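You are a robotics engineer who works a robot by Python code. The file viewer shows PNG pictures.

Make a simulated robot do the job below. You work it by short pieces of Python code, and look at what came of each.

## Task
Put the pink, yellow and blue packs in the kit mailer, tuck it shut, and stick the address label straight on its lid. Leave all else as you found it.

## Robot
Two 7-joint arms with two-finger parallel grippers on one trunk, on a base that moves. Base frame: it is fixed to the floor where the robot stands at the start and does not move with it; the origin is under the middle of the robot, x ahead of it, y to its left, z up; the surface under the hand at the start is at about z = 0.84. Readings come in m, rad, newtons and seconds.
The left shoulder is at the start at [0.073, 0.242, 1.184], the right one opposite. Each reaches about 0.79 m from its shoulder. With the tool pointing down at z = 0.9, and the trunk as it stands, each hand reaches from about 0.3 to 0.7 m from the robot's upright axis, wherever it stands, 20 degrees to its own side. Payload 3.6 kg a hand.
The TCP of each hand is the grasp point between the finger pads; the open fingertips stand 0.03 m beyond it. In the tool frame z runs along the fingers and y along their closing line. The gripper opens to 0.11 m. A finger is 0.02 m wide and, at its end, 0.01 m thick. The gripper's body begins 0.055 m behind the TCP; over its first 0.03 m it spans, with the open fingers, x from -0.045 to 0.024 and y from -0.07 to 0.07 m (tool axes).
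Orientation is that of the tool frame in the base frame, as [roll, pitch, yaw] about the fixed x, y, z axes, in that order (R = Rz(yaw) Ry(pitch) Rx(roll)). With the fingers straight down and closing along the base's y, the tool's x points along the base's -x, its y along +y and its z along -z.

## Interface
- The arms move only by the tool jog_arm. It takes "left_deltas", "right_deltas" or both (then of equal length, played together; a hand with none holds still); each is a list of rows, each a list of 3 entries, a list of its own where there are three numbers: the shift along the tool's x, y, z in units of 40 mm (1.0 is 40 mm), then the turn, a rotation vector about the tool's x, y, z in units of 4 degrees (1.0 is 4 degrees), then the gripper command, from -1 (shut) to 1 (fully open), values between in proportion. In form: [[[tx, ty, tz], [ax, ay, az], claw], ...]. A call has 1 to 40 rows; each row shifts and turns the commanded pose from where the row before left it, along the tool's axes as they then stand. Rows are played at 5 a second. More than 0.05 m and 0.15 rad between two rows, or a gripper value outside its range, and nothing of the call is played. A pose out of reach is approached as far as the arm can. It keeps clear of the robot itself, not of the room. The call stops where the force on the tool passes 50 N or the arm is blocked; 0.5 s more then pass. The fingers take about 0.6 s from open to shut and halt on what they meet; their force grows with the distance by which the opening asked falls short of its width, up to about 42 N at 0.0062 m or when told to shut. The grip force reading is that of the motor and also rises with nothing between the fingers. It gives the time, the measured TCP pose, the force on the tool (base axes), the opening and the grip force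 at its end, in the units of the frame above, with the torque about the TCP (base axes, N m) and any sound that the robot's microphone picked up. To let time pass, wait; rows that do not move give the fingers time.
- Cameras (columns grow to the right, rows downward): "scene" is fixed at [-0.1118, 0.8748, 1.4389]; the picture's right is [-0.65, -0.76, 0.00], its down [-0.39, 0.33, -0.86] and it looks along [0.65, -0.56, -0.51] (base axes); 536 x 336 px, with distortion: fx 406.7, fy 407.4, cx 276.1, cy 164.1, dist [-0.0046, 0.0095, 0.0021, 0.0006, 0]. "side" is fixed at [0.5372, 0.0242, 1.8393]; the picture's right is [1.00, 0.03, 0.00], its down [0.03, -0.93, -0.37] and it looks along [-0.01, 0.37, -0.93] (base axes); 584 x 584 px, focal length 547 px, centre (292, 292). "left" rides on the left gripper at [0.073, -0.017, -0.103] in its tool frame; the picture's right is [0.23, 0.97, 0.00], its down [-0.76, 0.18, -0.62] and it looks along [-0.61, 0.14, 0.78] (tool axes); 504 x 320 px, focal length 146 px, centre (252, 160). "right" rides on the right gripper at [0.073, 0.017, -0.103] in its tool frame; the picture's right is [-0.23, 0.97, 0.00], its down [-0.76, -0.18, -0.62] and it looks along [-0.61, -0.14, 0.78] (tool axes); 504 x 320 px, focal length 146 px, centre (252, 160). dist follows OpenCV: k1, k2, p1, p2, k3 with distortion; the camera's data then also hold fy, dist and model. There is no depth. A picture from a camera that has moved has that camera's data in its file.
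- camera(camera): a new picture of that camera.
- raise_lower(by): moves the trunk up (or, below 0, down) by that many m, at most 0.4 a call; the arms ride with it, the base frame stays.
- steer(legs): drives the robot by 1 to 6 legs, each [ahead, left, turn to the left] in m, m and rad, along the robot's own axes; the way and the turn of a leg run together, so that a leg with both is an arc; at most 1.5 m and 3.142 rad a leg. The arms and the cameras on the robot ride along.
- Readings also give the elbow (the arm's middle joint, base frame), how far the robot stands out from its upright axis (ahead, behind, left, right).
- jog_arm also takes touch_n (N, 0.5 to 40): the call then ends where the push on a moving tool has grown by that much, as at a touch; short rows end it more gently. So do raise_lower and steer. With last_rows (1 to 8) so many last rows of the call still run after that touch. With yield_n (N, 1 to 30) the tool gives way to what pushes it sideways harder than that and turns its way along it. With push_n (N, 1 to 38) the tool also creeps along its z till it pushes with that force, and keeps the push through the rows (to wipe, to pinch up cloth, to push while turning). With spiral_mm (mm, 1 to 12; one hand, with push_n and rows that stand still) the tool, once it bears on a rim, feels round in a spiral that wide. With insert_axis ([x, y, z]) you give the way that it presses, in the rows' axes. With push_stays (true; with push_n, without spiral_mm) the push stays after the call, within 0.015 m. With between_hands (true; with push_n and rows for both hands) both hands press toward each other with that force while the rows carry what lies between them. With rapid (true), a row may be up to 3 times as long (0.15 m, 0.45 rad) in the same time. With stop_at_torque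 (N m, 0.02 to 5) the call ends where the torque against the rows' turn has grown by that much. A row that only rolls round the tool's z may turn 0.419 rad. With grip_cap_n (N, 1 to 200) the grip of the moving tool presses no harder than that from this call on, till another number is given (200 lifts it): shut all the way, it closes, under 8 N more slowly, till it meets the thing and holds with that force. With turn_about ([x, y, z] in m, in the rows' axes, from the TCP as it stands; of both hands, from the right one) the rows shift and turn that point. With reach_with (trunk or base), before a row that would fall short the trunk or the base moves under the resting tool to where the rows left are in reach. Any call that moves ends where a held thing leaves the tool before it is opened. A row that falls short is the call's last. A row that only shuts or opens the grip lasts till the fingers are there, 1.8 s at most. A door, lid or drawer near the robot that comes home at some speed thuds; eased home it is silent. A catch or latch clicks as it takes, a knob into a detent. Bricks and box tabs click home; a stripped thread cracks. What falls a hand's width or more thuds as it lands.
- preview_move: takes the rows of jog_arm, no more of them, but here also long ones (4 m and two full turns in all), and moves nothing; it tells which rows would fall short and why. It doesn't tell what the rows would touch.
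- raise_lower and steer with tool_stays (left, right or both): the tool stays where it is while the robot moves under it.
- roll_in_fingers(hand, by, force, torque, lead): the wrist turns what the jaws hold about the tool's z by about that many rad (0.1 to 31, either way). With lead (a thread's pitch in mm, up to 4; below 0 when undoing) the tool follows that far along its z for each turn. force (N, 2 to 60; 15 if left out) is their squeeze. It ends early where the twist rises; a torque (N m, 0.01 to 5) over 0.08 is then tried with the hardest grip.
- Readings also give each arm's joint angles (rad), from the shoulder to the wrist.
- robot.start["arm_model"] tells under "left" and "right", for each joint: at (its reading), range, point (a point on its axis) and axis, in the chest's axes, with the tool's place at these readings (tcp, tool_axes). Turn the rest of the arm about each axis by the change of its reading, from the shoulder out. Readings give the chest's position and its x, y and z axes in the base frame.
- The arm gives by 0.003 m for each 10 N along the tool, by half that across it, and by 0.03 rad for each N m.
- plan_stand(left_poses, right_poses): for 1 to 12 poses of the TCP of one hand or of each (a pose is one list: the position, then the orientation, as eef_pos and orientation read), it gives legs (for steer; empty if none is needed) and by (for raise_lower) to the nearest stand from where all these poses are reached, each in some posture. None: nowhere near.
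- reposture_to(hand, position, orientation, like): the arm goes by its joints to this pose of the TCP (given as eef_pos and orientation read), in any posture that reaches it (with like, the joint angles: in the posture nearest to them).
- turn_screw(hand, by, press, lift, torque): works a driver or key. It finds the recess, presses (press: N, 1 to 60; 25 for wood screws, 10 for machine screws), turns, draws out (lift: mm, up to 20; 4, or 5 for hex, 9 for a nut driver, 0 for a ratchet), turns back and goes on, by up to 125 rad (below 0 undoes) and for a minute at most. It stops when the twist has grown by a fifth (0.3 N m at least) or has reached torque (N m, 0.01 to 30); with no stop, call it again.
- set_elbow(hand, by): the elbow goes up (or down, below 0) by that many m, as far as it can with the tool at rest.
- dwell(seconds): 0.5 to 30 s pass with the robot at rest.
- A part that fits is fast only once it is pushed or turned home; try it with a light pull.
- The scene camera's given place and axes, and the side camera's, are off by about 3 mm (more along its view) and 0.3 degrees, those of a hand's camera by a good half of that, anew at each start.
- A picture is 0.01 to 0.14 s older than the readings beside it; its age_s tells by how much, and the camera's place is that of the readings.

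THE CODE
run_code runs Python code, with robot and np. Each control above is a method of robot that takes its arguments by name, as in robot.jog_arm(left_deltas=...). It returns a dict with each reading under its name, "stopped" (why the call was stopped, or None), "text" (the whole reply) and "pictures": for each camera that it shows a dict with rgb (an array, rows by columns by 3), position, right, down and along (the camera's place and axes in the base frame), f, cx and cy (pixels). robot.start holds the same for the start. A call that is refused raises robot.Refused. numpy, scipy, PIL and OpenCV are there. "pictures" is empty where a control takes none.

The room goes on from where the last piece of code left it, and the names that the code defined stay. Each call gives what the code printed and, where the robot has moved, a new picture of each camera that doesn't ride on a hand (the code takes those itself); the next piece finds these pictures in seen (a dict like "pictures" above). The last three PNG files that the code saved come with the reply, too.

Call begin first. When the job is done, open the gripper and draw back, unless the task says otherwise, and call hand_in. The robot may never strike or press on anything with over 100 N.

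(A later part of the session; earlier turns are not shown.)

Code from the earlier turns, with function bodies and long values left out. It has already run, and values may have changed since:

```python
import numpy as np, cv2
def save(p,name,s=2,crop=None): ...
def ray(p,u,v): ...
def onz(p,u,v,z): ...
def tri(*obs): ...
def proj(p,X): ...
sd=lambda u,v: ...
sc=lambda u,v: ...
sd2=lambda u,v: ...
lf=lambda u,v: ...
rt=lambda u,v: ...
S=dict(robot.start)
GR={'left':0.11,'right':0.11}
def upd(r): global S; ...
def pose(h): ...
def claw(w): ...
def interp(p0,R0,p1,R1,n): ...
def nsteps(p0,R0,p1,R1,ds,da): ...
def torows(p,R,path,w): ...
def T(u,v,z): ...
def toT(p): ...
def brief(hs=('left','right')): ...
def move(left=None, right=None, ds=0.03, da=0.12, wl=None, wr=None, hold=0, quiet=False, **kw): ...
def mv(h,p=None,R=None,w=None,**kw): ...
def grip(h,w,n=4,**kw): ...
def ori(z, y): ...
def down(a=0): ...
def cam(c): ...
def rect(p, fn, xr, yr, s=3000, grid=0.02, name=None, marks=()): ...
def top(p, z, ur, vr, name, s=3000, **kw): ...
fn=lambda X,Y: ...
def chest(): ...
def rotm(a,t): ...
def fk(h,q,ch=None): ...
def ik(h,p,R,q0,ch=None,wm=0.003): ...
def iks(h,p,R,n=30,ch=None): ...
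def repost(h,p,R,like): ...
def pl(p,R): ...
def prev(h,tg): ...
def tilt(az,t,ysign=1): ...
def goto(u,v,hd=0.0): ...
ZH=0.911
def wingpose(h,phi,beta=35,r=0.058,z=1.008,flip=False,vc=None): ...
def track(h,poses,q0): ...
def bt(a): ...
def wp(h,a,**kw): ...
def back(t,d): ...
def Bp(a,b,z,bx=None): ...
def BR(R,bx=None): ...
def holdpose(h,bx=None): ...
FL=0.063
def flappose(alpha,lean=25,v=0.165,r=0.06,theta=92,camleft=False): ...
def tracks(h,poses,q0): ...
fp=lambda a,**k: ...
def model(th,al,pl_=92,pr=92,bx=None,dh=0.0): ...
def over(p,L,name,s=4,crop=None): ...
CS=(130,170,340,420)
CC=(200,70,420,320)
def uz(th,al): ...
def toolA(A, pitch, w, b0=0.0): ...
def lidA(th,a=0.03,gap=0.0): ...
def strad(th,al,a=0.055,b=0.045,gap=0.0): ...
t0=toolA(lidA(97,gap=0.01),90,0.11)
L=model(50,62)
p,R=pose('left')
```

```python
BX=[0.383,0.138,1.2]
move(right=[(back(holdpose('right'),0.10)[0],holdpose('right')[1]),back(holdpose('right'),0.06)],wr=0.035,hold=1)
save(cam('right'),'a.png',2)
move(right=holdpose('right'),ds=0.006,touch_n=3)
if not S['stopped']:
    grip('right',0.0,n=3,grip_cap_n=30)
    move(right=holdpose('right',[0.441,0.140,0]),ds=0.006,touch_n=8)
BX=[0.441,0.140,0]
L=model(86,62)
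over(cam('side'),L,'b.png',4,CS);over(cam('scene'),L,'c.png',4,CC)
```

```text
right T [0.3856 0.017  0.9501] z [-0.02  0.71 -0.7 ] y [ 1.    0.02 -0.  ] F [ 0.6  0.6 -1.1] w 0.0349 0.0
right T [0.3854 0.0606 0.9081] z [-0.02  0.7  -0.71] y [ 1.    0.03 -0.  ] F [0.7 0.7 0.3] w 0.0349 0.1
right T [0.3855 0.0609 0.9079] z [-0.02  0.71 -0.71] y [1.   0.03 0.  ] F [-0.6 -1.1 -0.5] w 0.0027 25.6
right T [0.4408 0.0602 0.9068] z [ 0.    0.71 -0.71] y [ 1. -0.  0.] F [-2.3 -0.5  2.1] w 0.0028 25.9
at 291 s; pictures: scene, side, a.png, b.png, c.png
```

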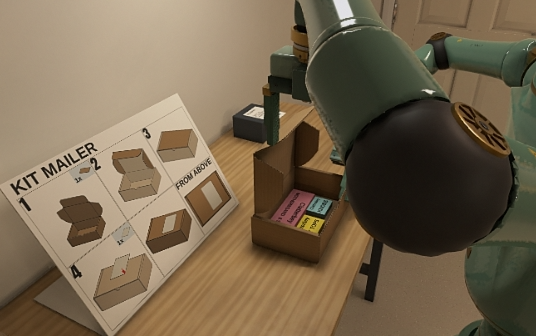

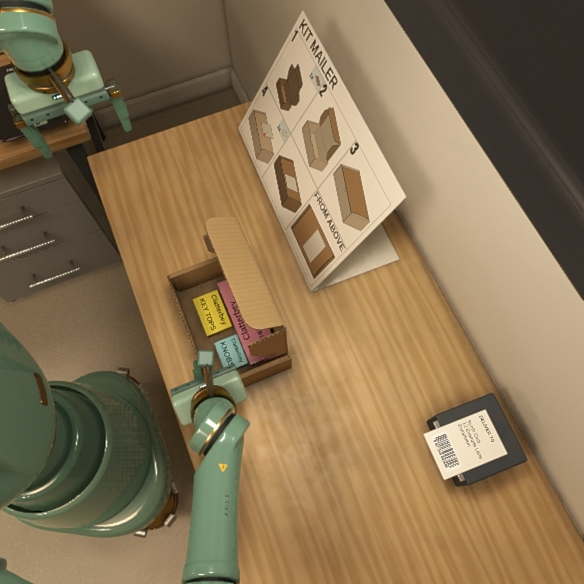

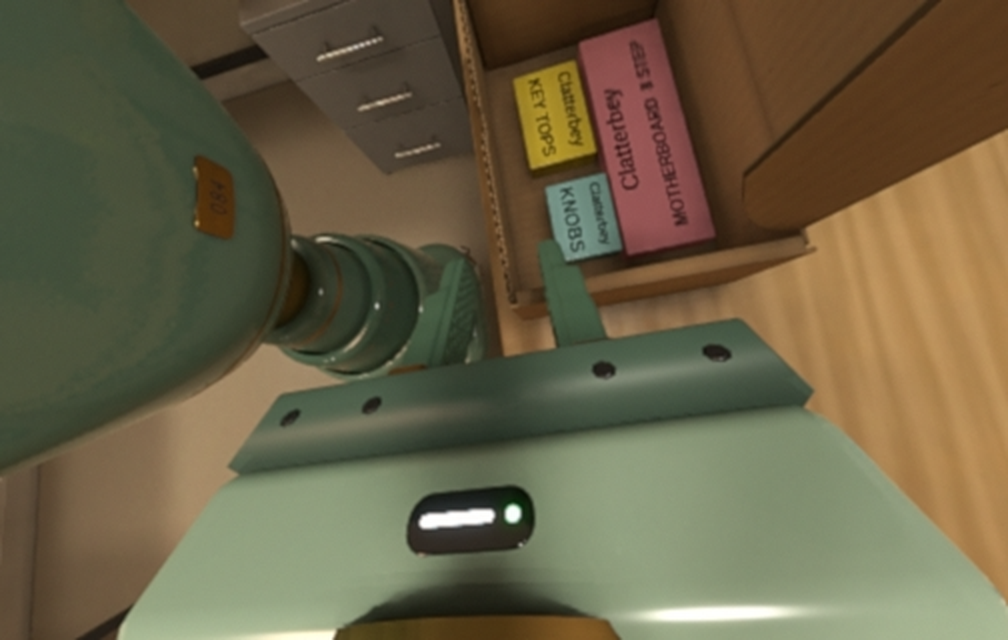

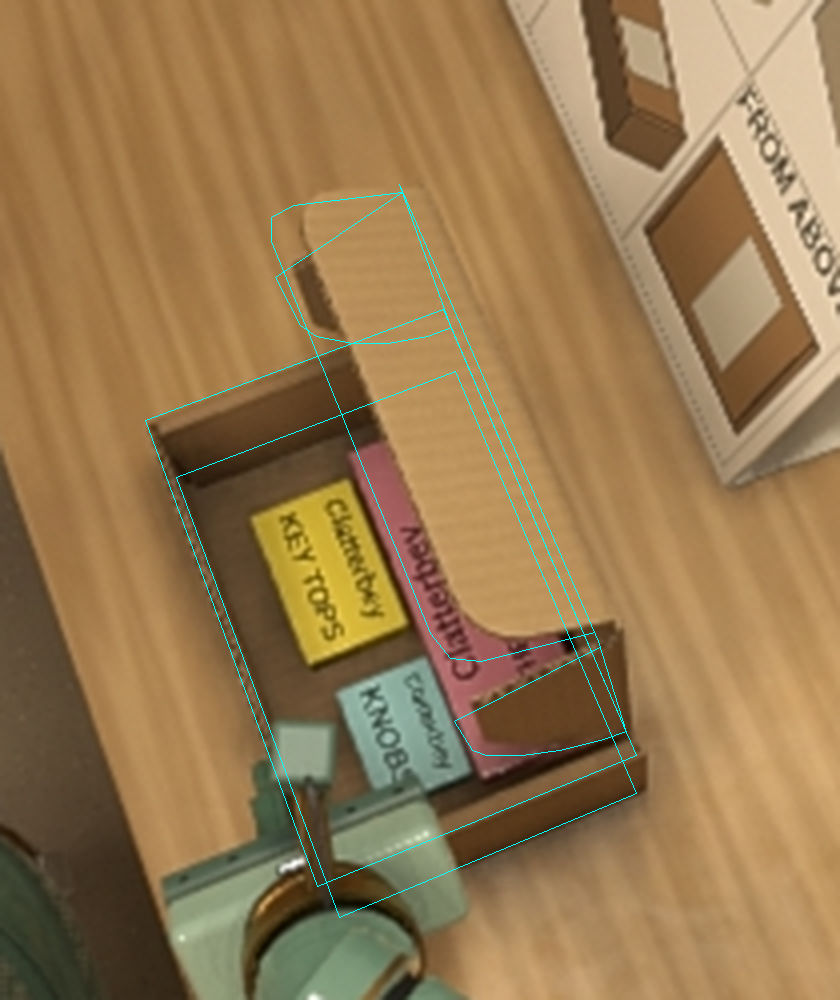

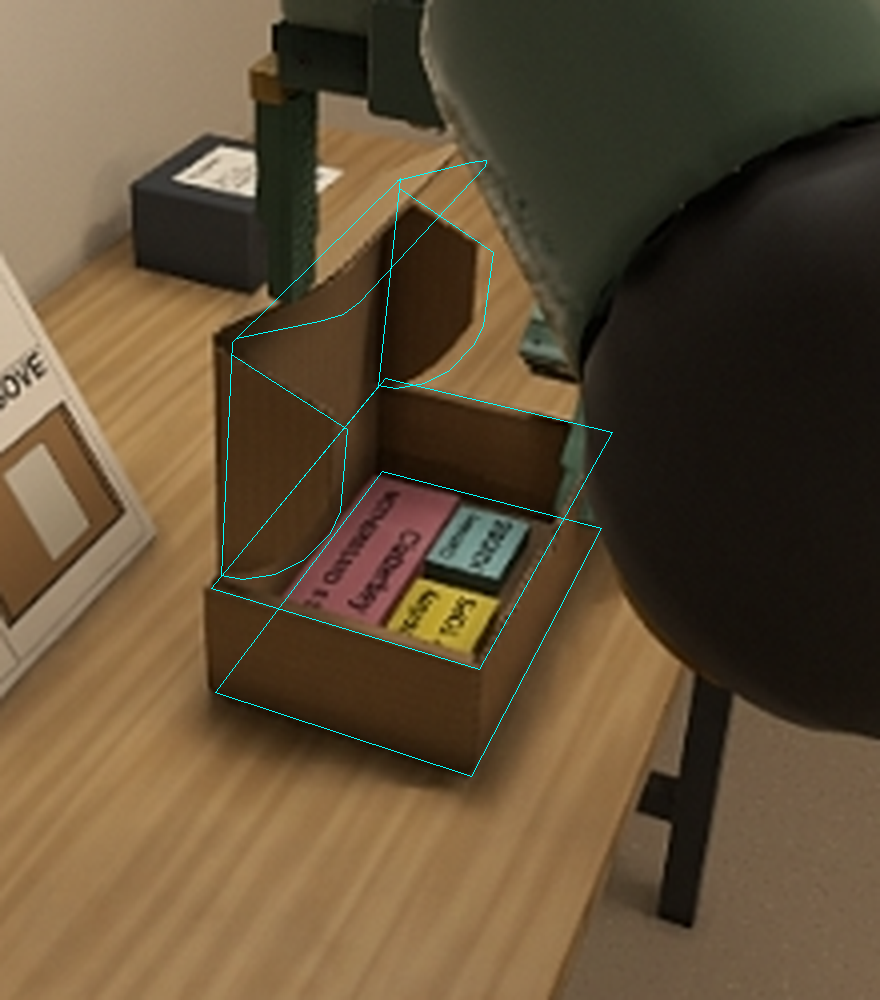

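```python
LL=0.145
def uz(th,al):
    t=np.radians(th);a=np.radians(al)
    e=np.array([-np.cos(t),np.sin(t)]);n=np.array([-np.sin(t),-np.cos(t)])
    d=e*np.cos(a)+n*np.sin(a); m=e*np.sin(a)-n*np.cos(a)
    C=np.array([0.149,ZH])+e*LL
    return e,n,d,m,C
def toolB(B,pitch,w,b0=0.0):
    p=np.radians(pitch);y=np.array([-np.sin(p),-np.cos(p)])
    return toolA(B-y*w,pitch,w,b0)
def flapB(th,al,b=0.03,gap=0.0):
    e,n,d,m,C=uz(th,al); return C+d*b+m*(0.0015+gap)
t0=toolB(flapB(89,56,b=0.026,gap=0.006),90,0.08)
move(left=[(T(0.52,0.22,1.19),t0[1]),(t0[0]+[0,0,0.05],t0[1])],wl=0.08,hold=1)
move(left=[t0]+[toolB(flapB(t,np.interp(t,[75,89],[63,56]),b=0.028),90,0.08) for t in np.arange(89,71,-2)],ds=0.006,touch_n=5)
L=model(73,63,dh=0.002)
over(cam('left'),L,'b.png',2.5);over(cam('scene'),L,'c.png',4,CC)
```

```text
left T [0.6114 0.1412 1.1558] z [-0. -0. -1.] y [-1. -0.  0.] F [ 0.1 -0.7 -0.1] w 0.0794 0.1
left T [0.56   0.1392 1.0855] z [-0. -0. -1.] y [-1.  0.  0.] F [1.  1.9 0.8] w 0.0794 0.1
at 299 s; pictures: scene, side, b.png, c.png
```

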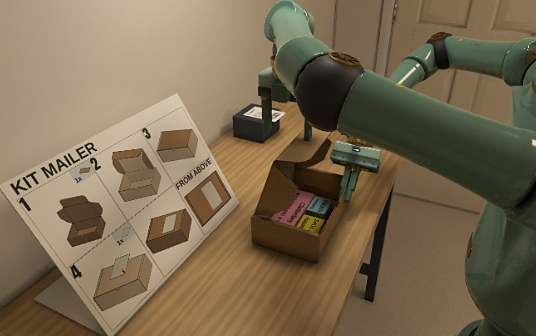

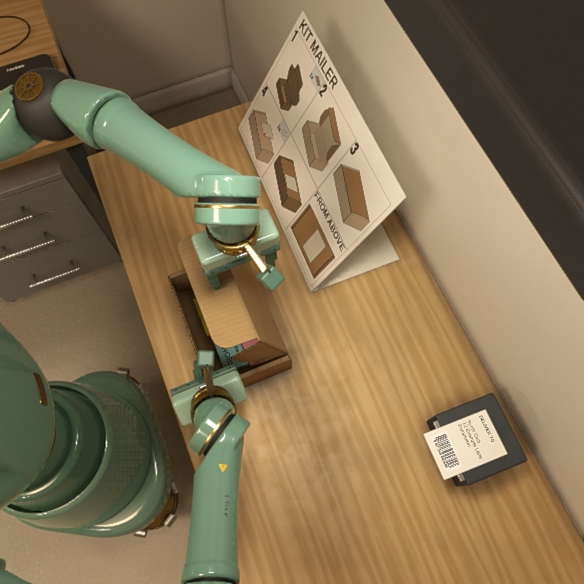

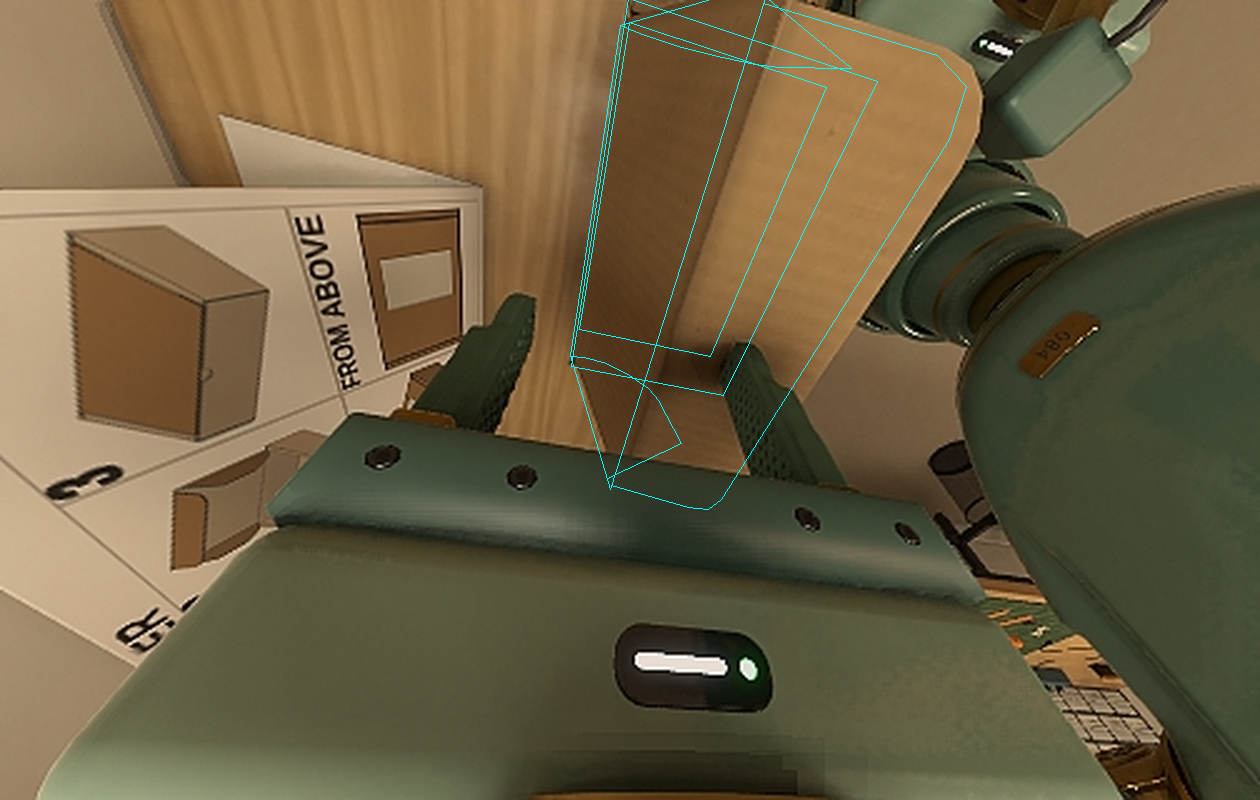

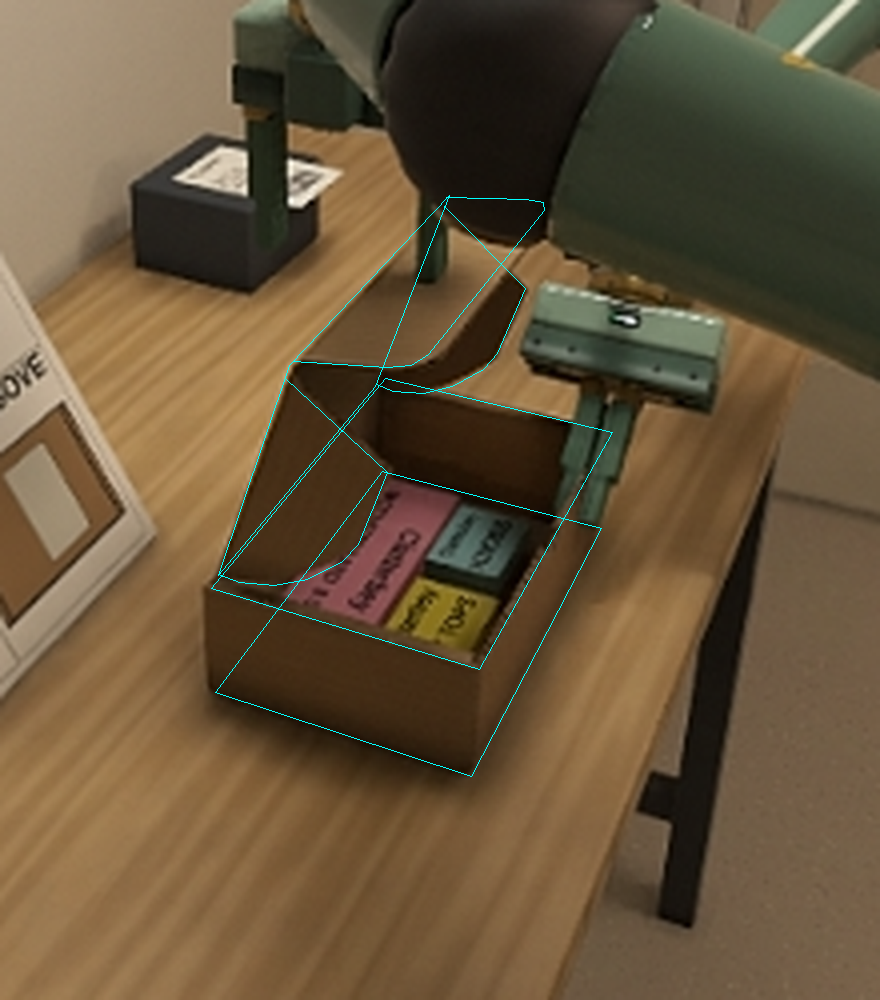

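```python
grip('right',0.025)
move(right=back(holdpose('right'),0.05),ds=0.01,touch_n=5)
OBS=(T(0.49,-0.09,0.985),ori([0,0.98,-0.2],[1,0,0]))
move(right=OBS,hold=1)
move(left=[toolB(flapB(t,64,b=0.029),90,0.08) for t in np.arange(71,58,-2)],ds=0.006,touch_n=5)
L=model(58,64,dh=0.002)
over(cam('right'),L,'b.png',2.5);over(cam('scene'),L,'c.png',4,CC)
```

```text
right T [0.4416 0.0608 0.9054] z [ 0.    0.71 -0.71] y [ 1. -0. -0.] F [ 0.   0.8 -0.9] w 0.0247 0.1
right T [0.4401 0.026  0.9436] z [ 0.    0.71 -0.71] y [ 1. -0. -0.] F [ 0.7  0.6 -0.3] w 0.0247 0.1
right T [ 0.4914 -0.0906  0.9843] z [ 0.    0.98 -0.2 ] y [ 1. -0.  0.] F [ 0.8 -0.8  0.1] w 0.0247 0.1
left T [0.5259 0.1402 1.0638] z [ 0.  0. -1.] y [-1.   -0.01 -0.  ] F [-0.1 -0.3  2.7] w 0.0794 0.1
at 307 s; pictures: scene, side, b.png, c.png
```

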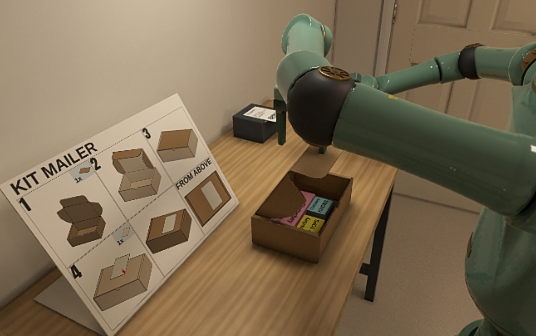

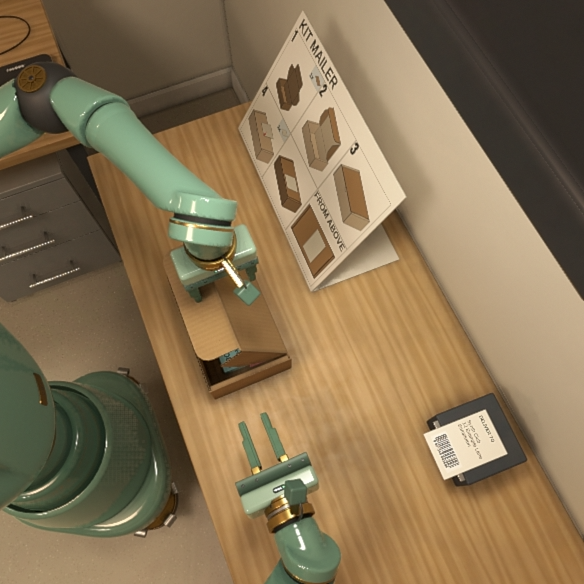

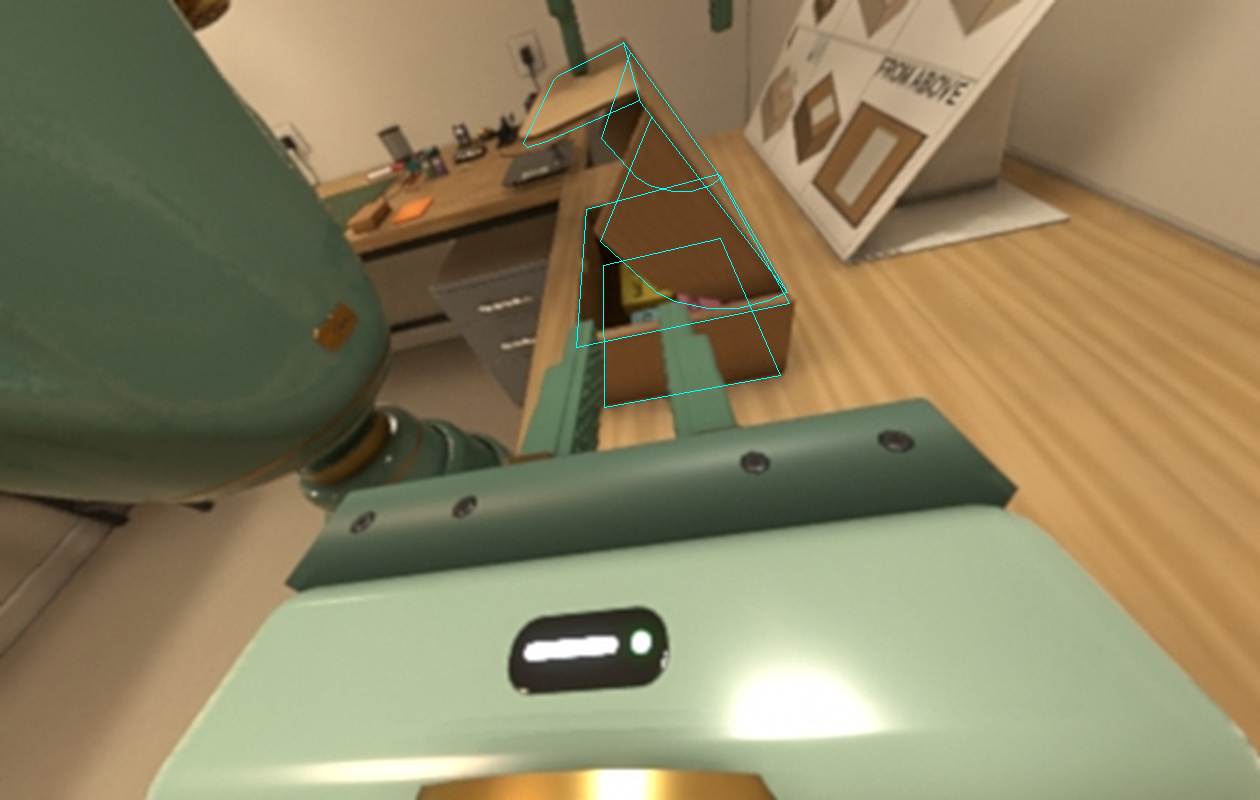

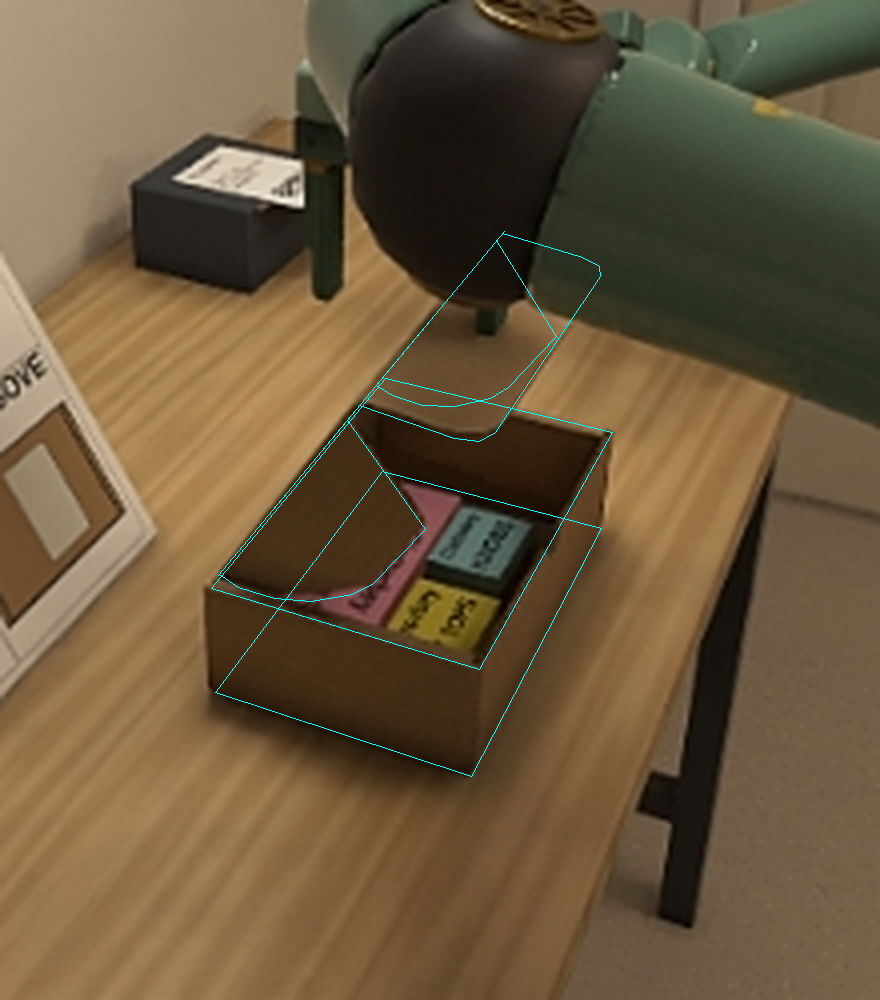

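```python
move(left=[toolB(flapB(t,64,b=0.03),90,0.08) for t in np.arange(57,36,-2)],ds=0.006,touch_n=5)
L=model(37,64,dh=0.002)
over(cam('right'),L,'b.png',5,(170,0,370,180));over(cam('scene'),L,'c.png',4,CC)
```

```text
left T [0.4868 0.1415 1.0162] z [-0.  0. -1.] y [-1.    0.01  0.  ] F [-1.3  1.2  1.5] w 0.0795 0.1
at 310 s; pictures: scene, side, b.png, c.png
```

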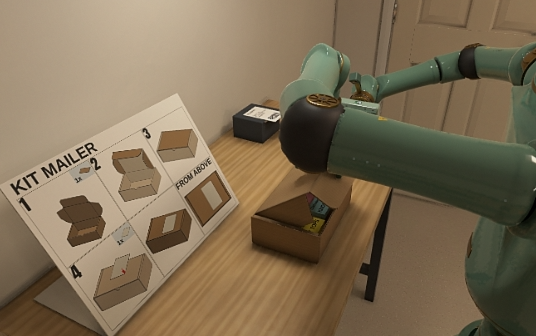

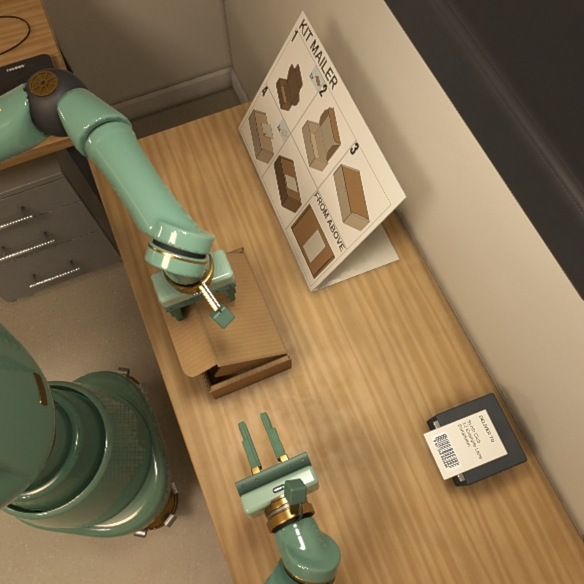

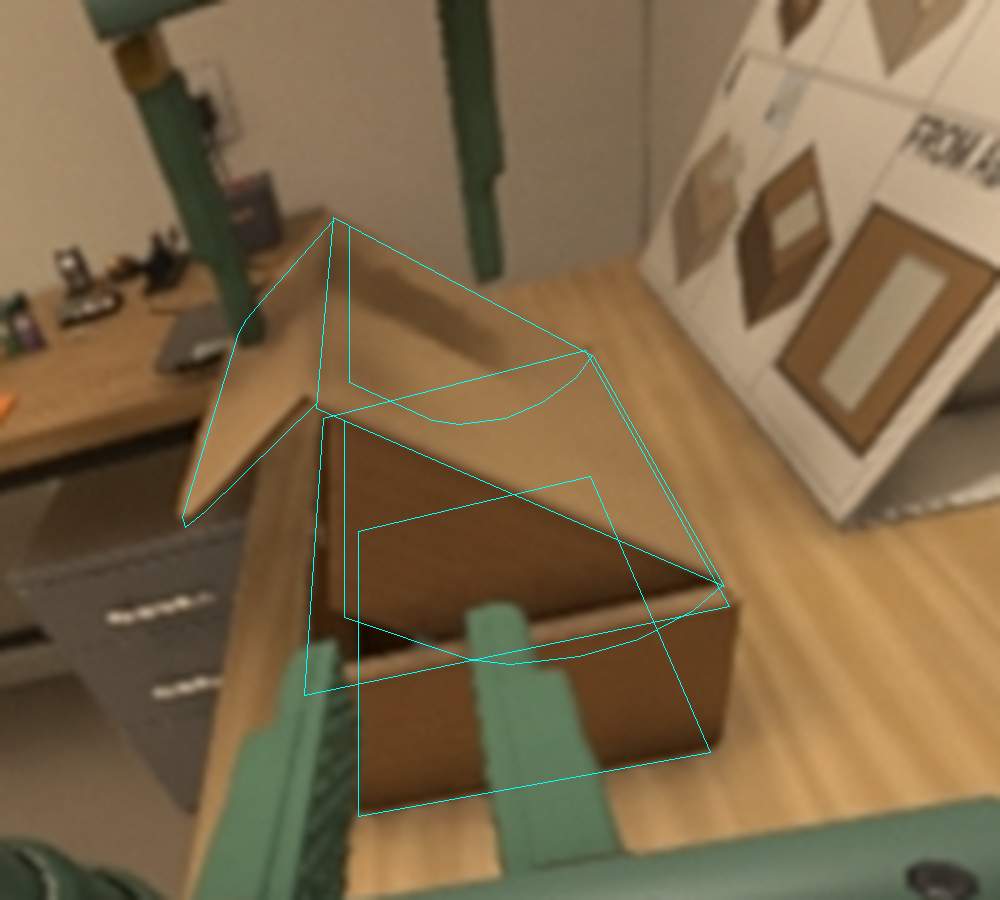

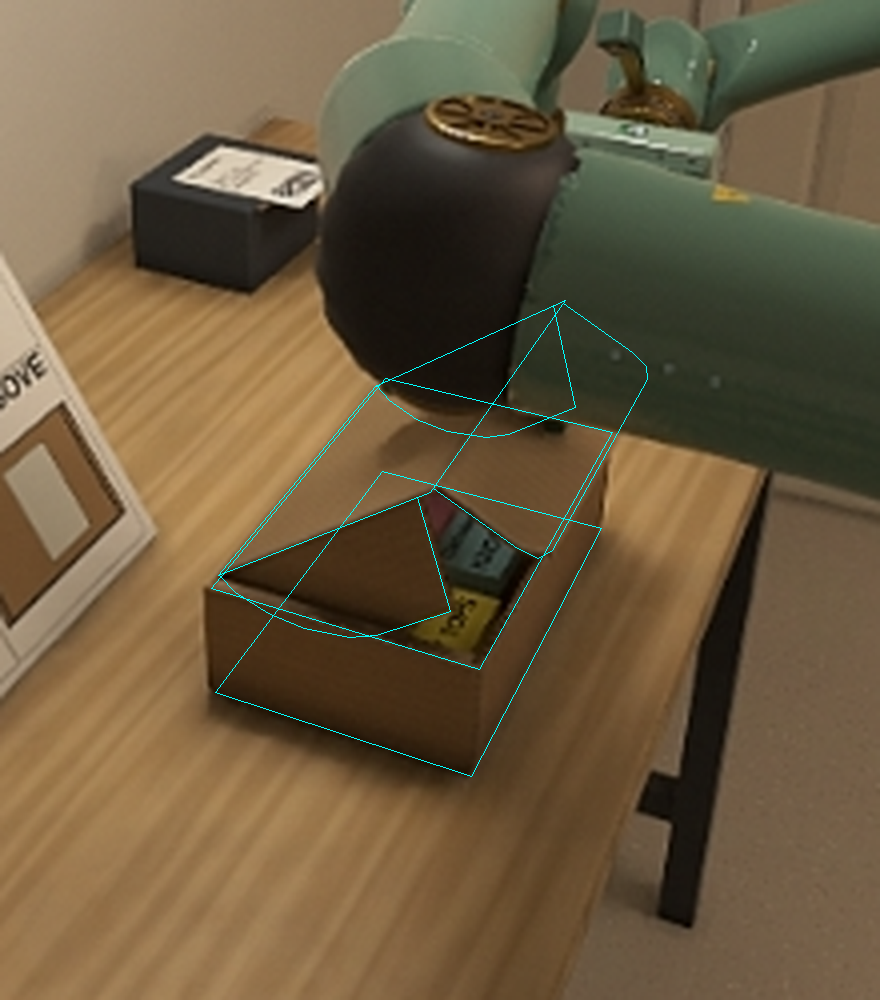

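```python
RB=ori([0,0.5,-0.866],[0,-0.866,-0.5])
track('right',[(T(0.60,-0.10,1.0),RB),(T(0.62,0.10,0.96),RB),(T(0.602,0.133,0.904),RB)],S['right_joint angles'])
move(left=[toolB(flapB(37,64,b=0.03),p,0.08) for p in np.arange(88,74,-2)],touch_n=5)
move(right=[(T(0.56,-0.11,1.0),ori([0,0.7,-0.7],[0.7,-0.5,-0.5])),(T(0.63,-0.06,1.0),RB),(T(0.63,0.095,0.965),RB)],wr=0.05,hold=1)
save(cam('right'),'a.png',2)
print(S['right_joint angles'])
```

```text
[ 1.63  0.79 -1.49  1.27 -1.63  1.6  -0.05] e 0.0000 m 1.07 [ 0.33 -0.3   1.17]
[ 1.58  0.33 -1.54  1.1  -1.66  1.37  0.28] e 0.0000 m 0.73 [ 0.39 -0.17  1.15]
[ 1.48  0.27 -1.56  1.1  -1.7   1.24  0.37] e 0.0000 m 0.67 [ 0.39 -0.16  1.12]
left T [0.4774 0.1403 1.0252] z [ 0.24 -0.   -0.97] y [-0.97 -0.   -0.24] F [-0.   0.1  1.9] w 0.0794 0.1
right T [0.6285 0.0973 0.965 ] z [-0.01  0.5  -0.87] y [ 0.   -0.87 -0.5 ] F [-0.1  0.3  0. ] w 0.0496 0.0
[1.799, 0.283, -1.922, 1.049, -1.199, 1.197, 0.199]
at 316 s; pictures: scene, side, a.png
```

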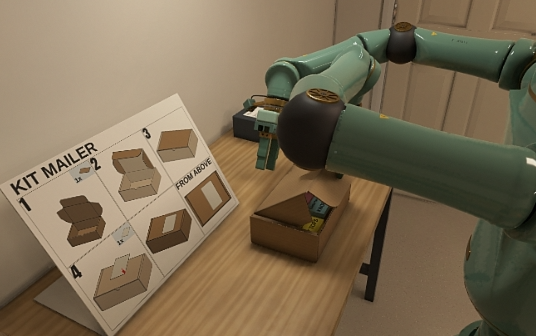

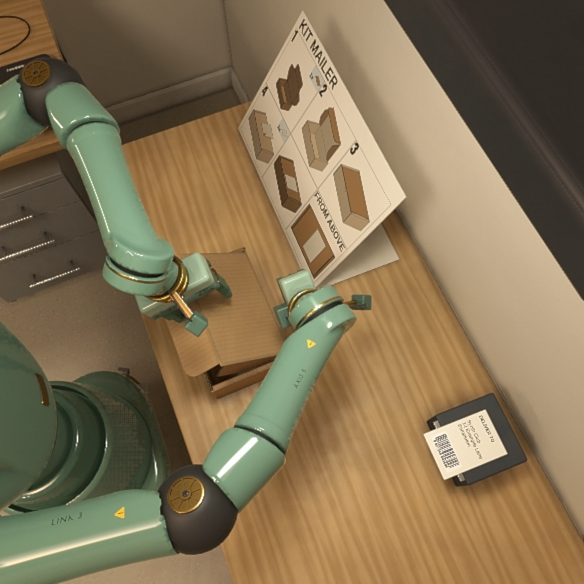

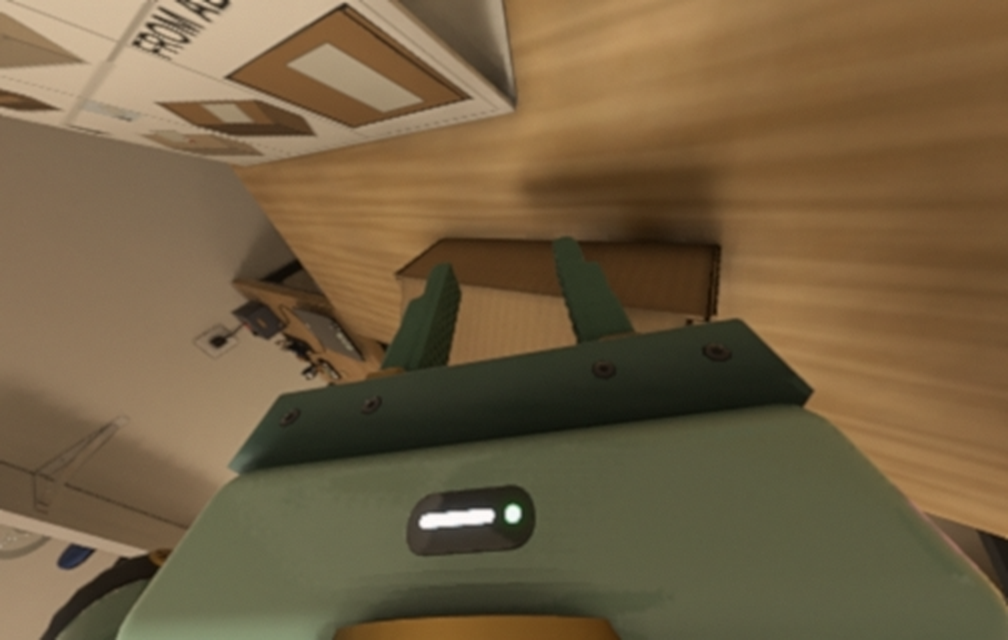

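```python
move(right=(T(0.622,0.133,0.904),RB),ds=0.008,touch_n=3)
top(cam('right'),0.839,(0.54,0.70),(-0.02,0.30),'a.png')
move(right=(T(0.602,0.133,0.904),RB),ds=0.003,touch_n=3)
top(cam('right'),0.839,(0.54,0.70),(-0.02,0.30),'b.png')
L=model(37,66,dh=0.002)
over(cam('scene'),L,'c.png',4,CC); brief()
```

```text
right T [0.6216 0.1332 0.903 ] z [ 0.    0.5  -0.87] y [ 0.   -0.87 -0.5 ] F [-0.6 -0.3 -0.4] w 0.0496 0.0
right T [0.6024 0.1325 0.903 ] z [-0.01  0.5  -0.86] y [-0.   -0.86 -0.5 ] F [0.6 0.1 0. ] w 0.0496 0.2
STOPPED stopped in row 7 (right hand): the force on the tool changed by as much as was asked; the commanded pose now lies on the row's line, as far along as the tool got
left T [0.4773 0.1407 1.025 ] z [ 0.24 -0.   -0.97] y [-0.97 -0.   -0.24] F [-0.9  0.1  1.5] w 0.0795 0.3
right T [0.6024 0.1325 0.903 ] z [-0.01  0.5  -0.86] y [-0.   -0.86 -0.5 ] F [0.6 0.1 0. ] w 0.0496 0.2
STOPPED stopped in row 7 (right hand): the force on the tool changed by as much as was asked; the commanded pose now lies on the row's line, as far along as the tool got
at 322 s; pictures: scene, side, a.png, b.png, c.png
```

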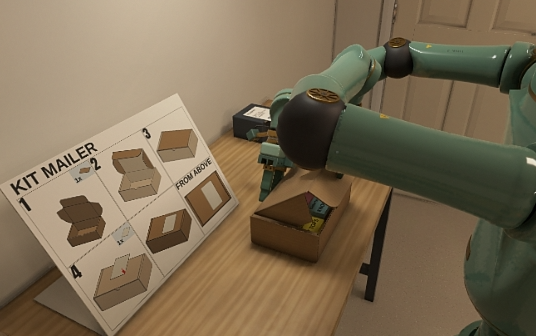

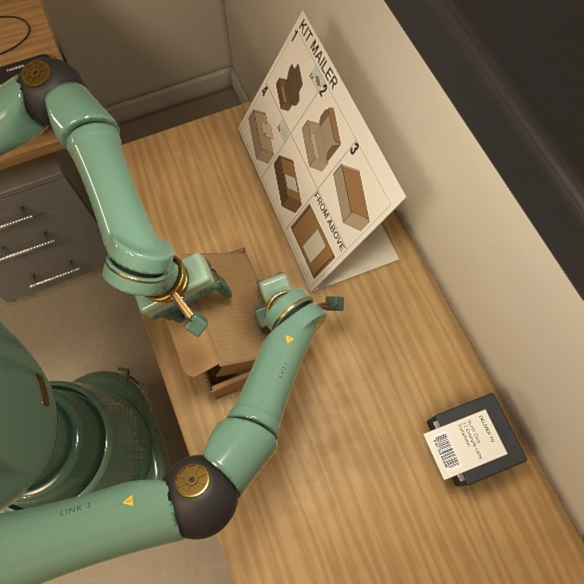

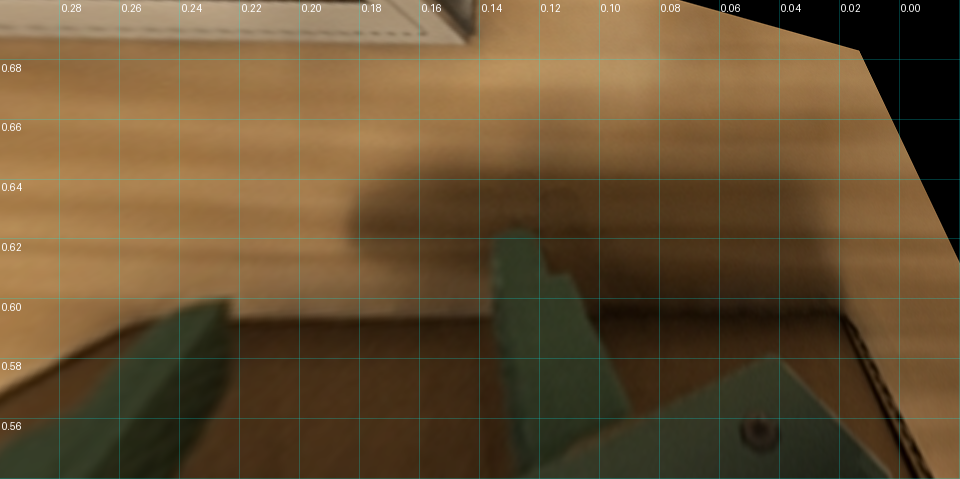

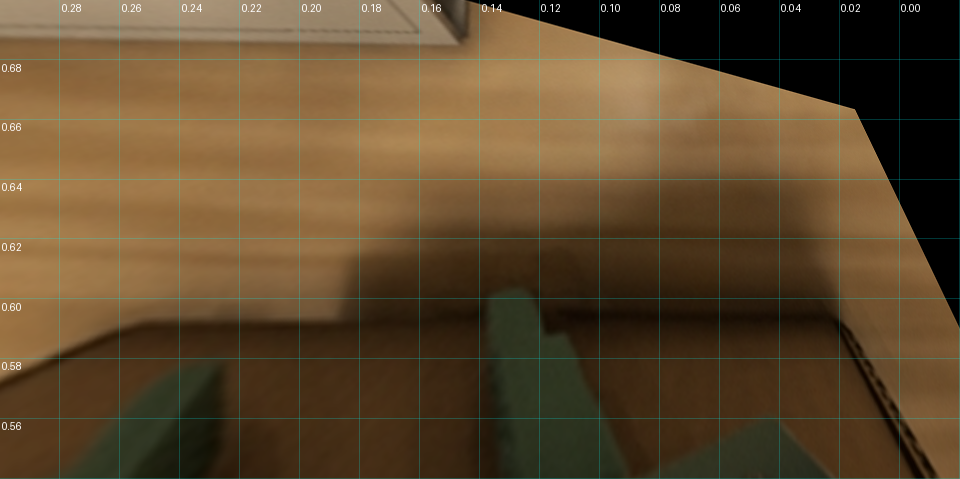

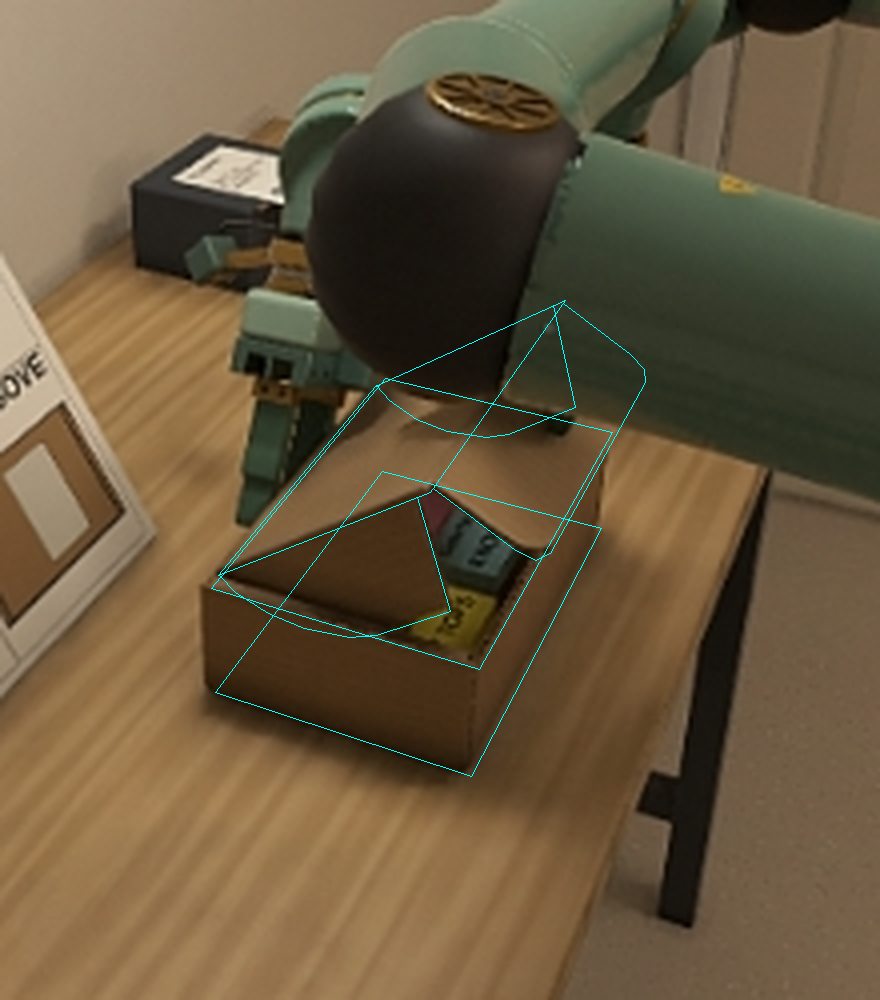

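```python
from scipy.optimize import brentq
BX=[0.442,0.139,0.4]
def st(th,al,b=0.032,w=0.045,gap=0.0005):
    e,n,d,m,C=uz(th,al);B=C+d*b+m*0.0015
    f=lambda p:-((B+w*np.array([np.sin(np.radians(p)),np.cos(np.radians(p))])-C)@n)-0.0015-gap
    p=brentq(f,30,130); return B,p
for th,al in [(37,66),(35,75),(33,85),(32,95),(31,105),(28,106),(25,106),(22,106),(19,106)]:
    B,p=st(th,al);e,n,d,m,C=uz(th,al);print(th,al,B,round(p,1),'tip',C+d*FL)
def play(h,poses,ws,**kw):
    rows=torows(*pose(h),poses,list(ws)); GR[h]=ws[-1]
    r=upd(robot.jog_arm(**{h+'_deltas':rows},**kw)); brief(); return r
ws=[0.075,0.07,0.065,0.06,0.055,0.05,0.045,0.045]
B0=flapB(37,66,b=0.031)
play('left',[toolB(B0,p,w) for w,p in zip(ws,np.linspace(76,72,8))],ws)
keys=np.array([(37,66),(35,75),(33,85),(32,95)],float)
seq=[(np.interp(a,keys[:,1],keys[:,0]),a) for a in np.arange(68,96,3)]
move(left=[toolB(*st(t,a),0.045) for t,a in seq],touch_n=10,hold=2); brief(('right',))
L=model(32,95,dh=0.002)
over(cam('left'),L,'a.png',2.5);over(cam('side'),L,'b.png',4,CS);over(cam('scene'),L,'c.png',4,CC)
```

```text
37 66 [0.0045 0.9841] 84.1 tip [-0.0219  0.9677]
35 75 [0.0047 0.9747] 78.7 tip [-0.018   0.9537]
33 85 [0.0065 0.9657] 74.4 tip [-0.0114  0.9403]
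32 95 [0.0102 0.96  ] 72.9 tip [-0.0026  0.9317]
31 105 [0.0144 0.9553] 73.3 tip [0.0073 0.9251]
28 106 [0.0129 0.9481] 70.5 tip [0.0079 0.9175]
25 106 [0.0111 0.9409] 67.5 tip [0.0077 0.9101]
22 106 [0.0097 0.9337] 64.5 tip [0.008  0.9027]
19 106 [0.0087 0.9263] 61.5 tip [0.0086 0.8953]
left T [0.4592 0.1372 1.021 ] z [ 0.31 -0.   -0.95] y [-0.95 -0.01 -0.31] F [-2.   0.4  1.2] w 0.0452 0.4
right T [0.6043 0.1318 0.9045] z [-0.01  0.5  -0.86] y [-0.   -0.86 -0.5 ] F [ 1.  -1.2  0.4] w 0.0496 0.6
left T [0.4647 0.1392 0.9947] z [ 0.29  0.   -0.96] y [-0.96  0.   -0.29] F [-5.1 -0.2  2.7] w 0.0454 1.7
right T [0.6047 0.1316 0.9047] z [-0.    0.5  -0.86] y [-0.01 -0.86 -0.5 ] F [ 3.8 -0.4  1.3] w 0.0495 0.1
at 327 s; pictures: scene, side, a.png, b.png, c.png
```

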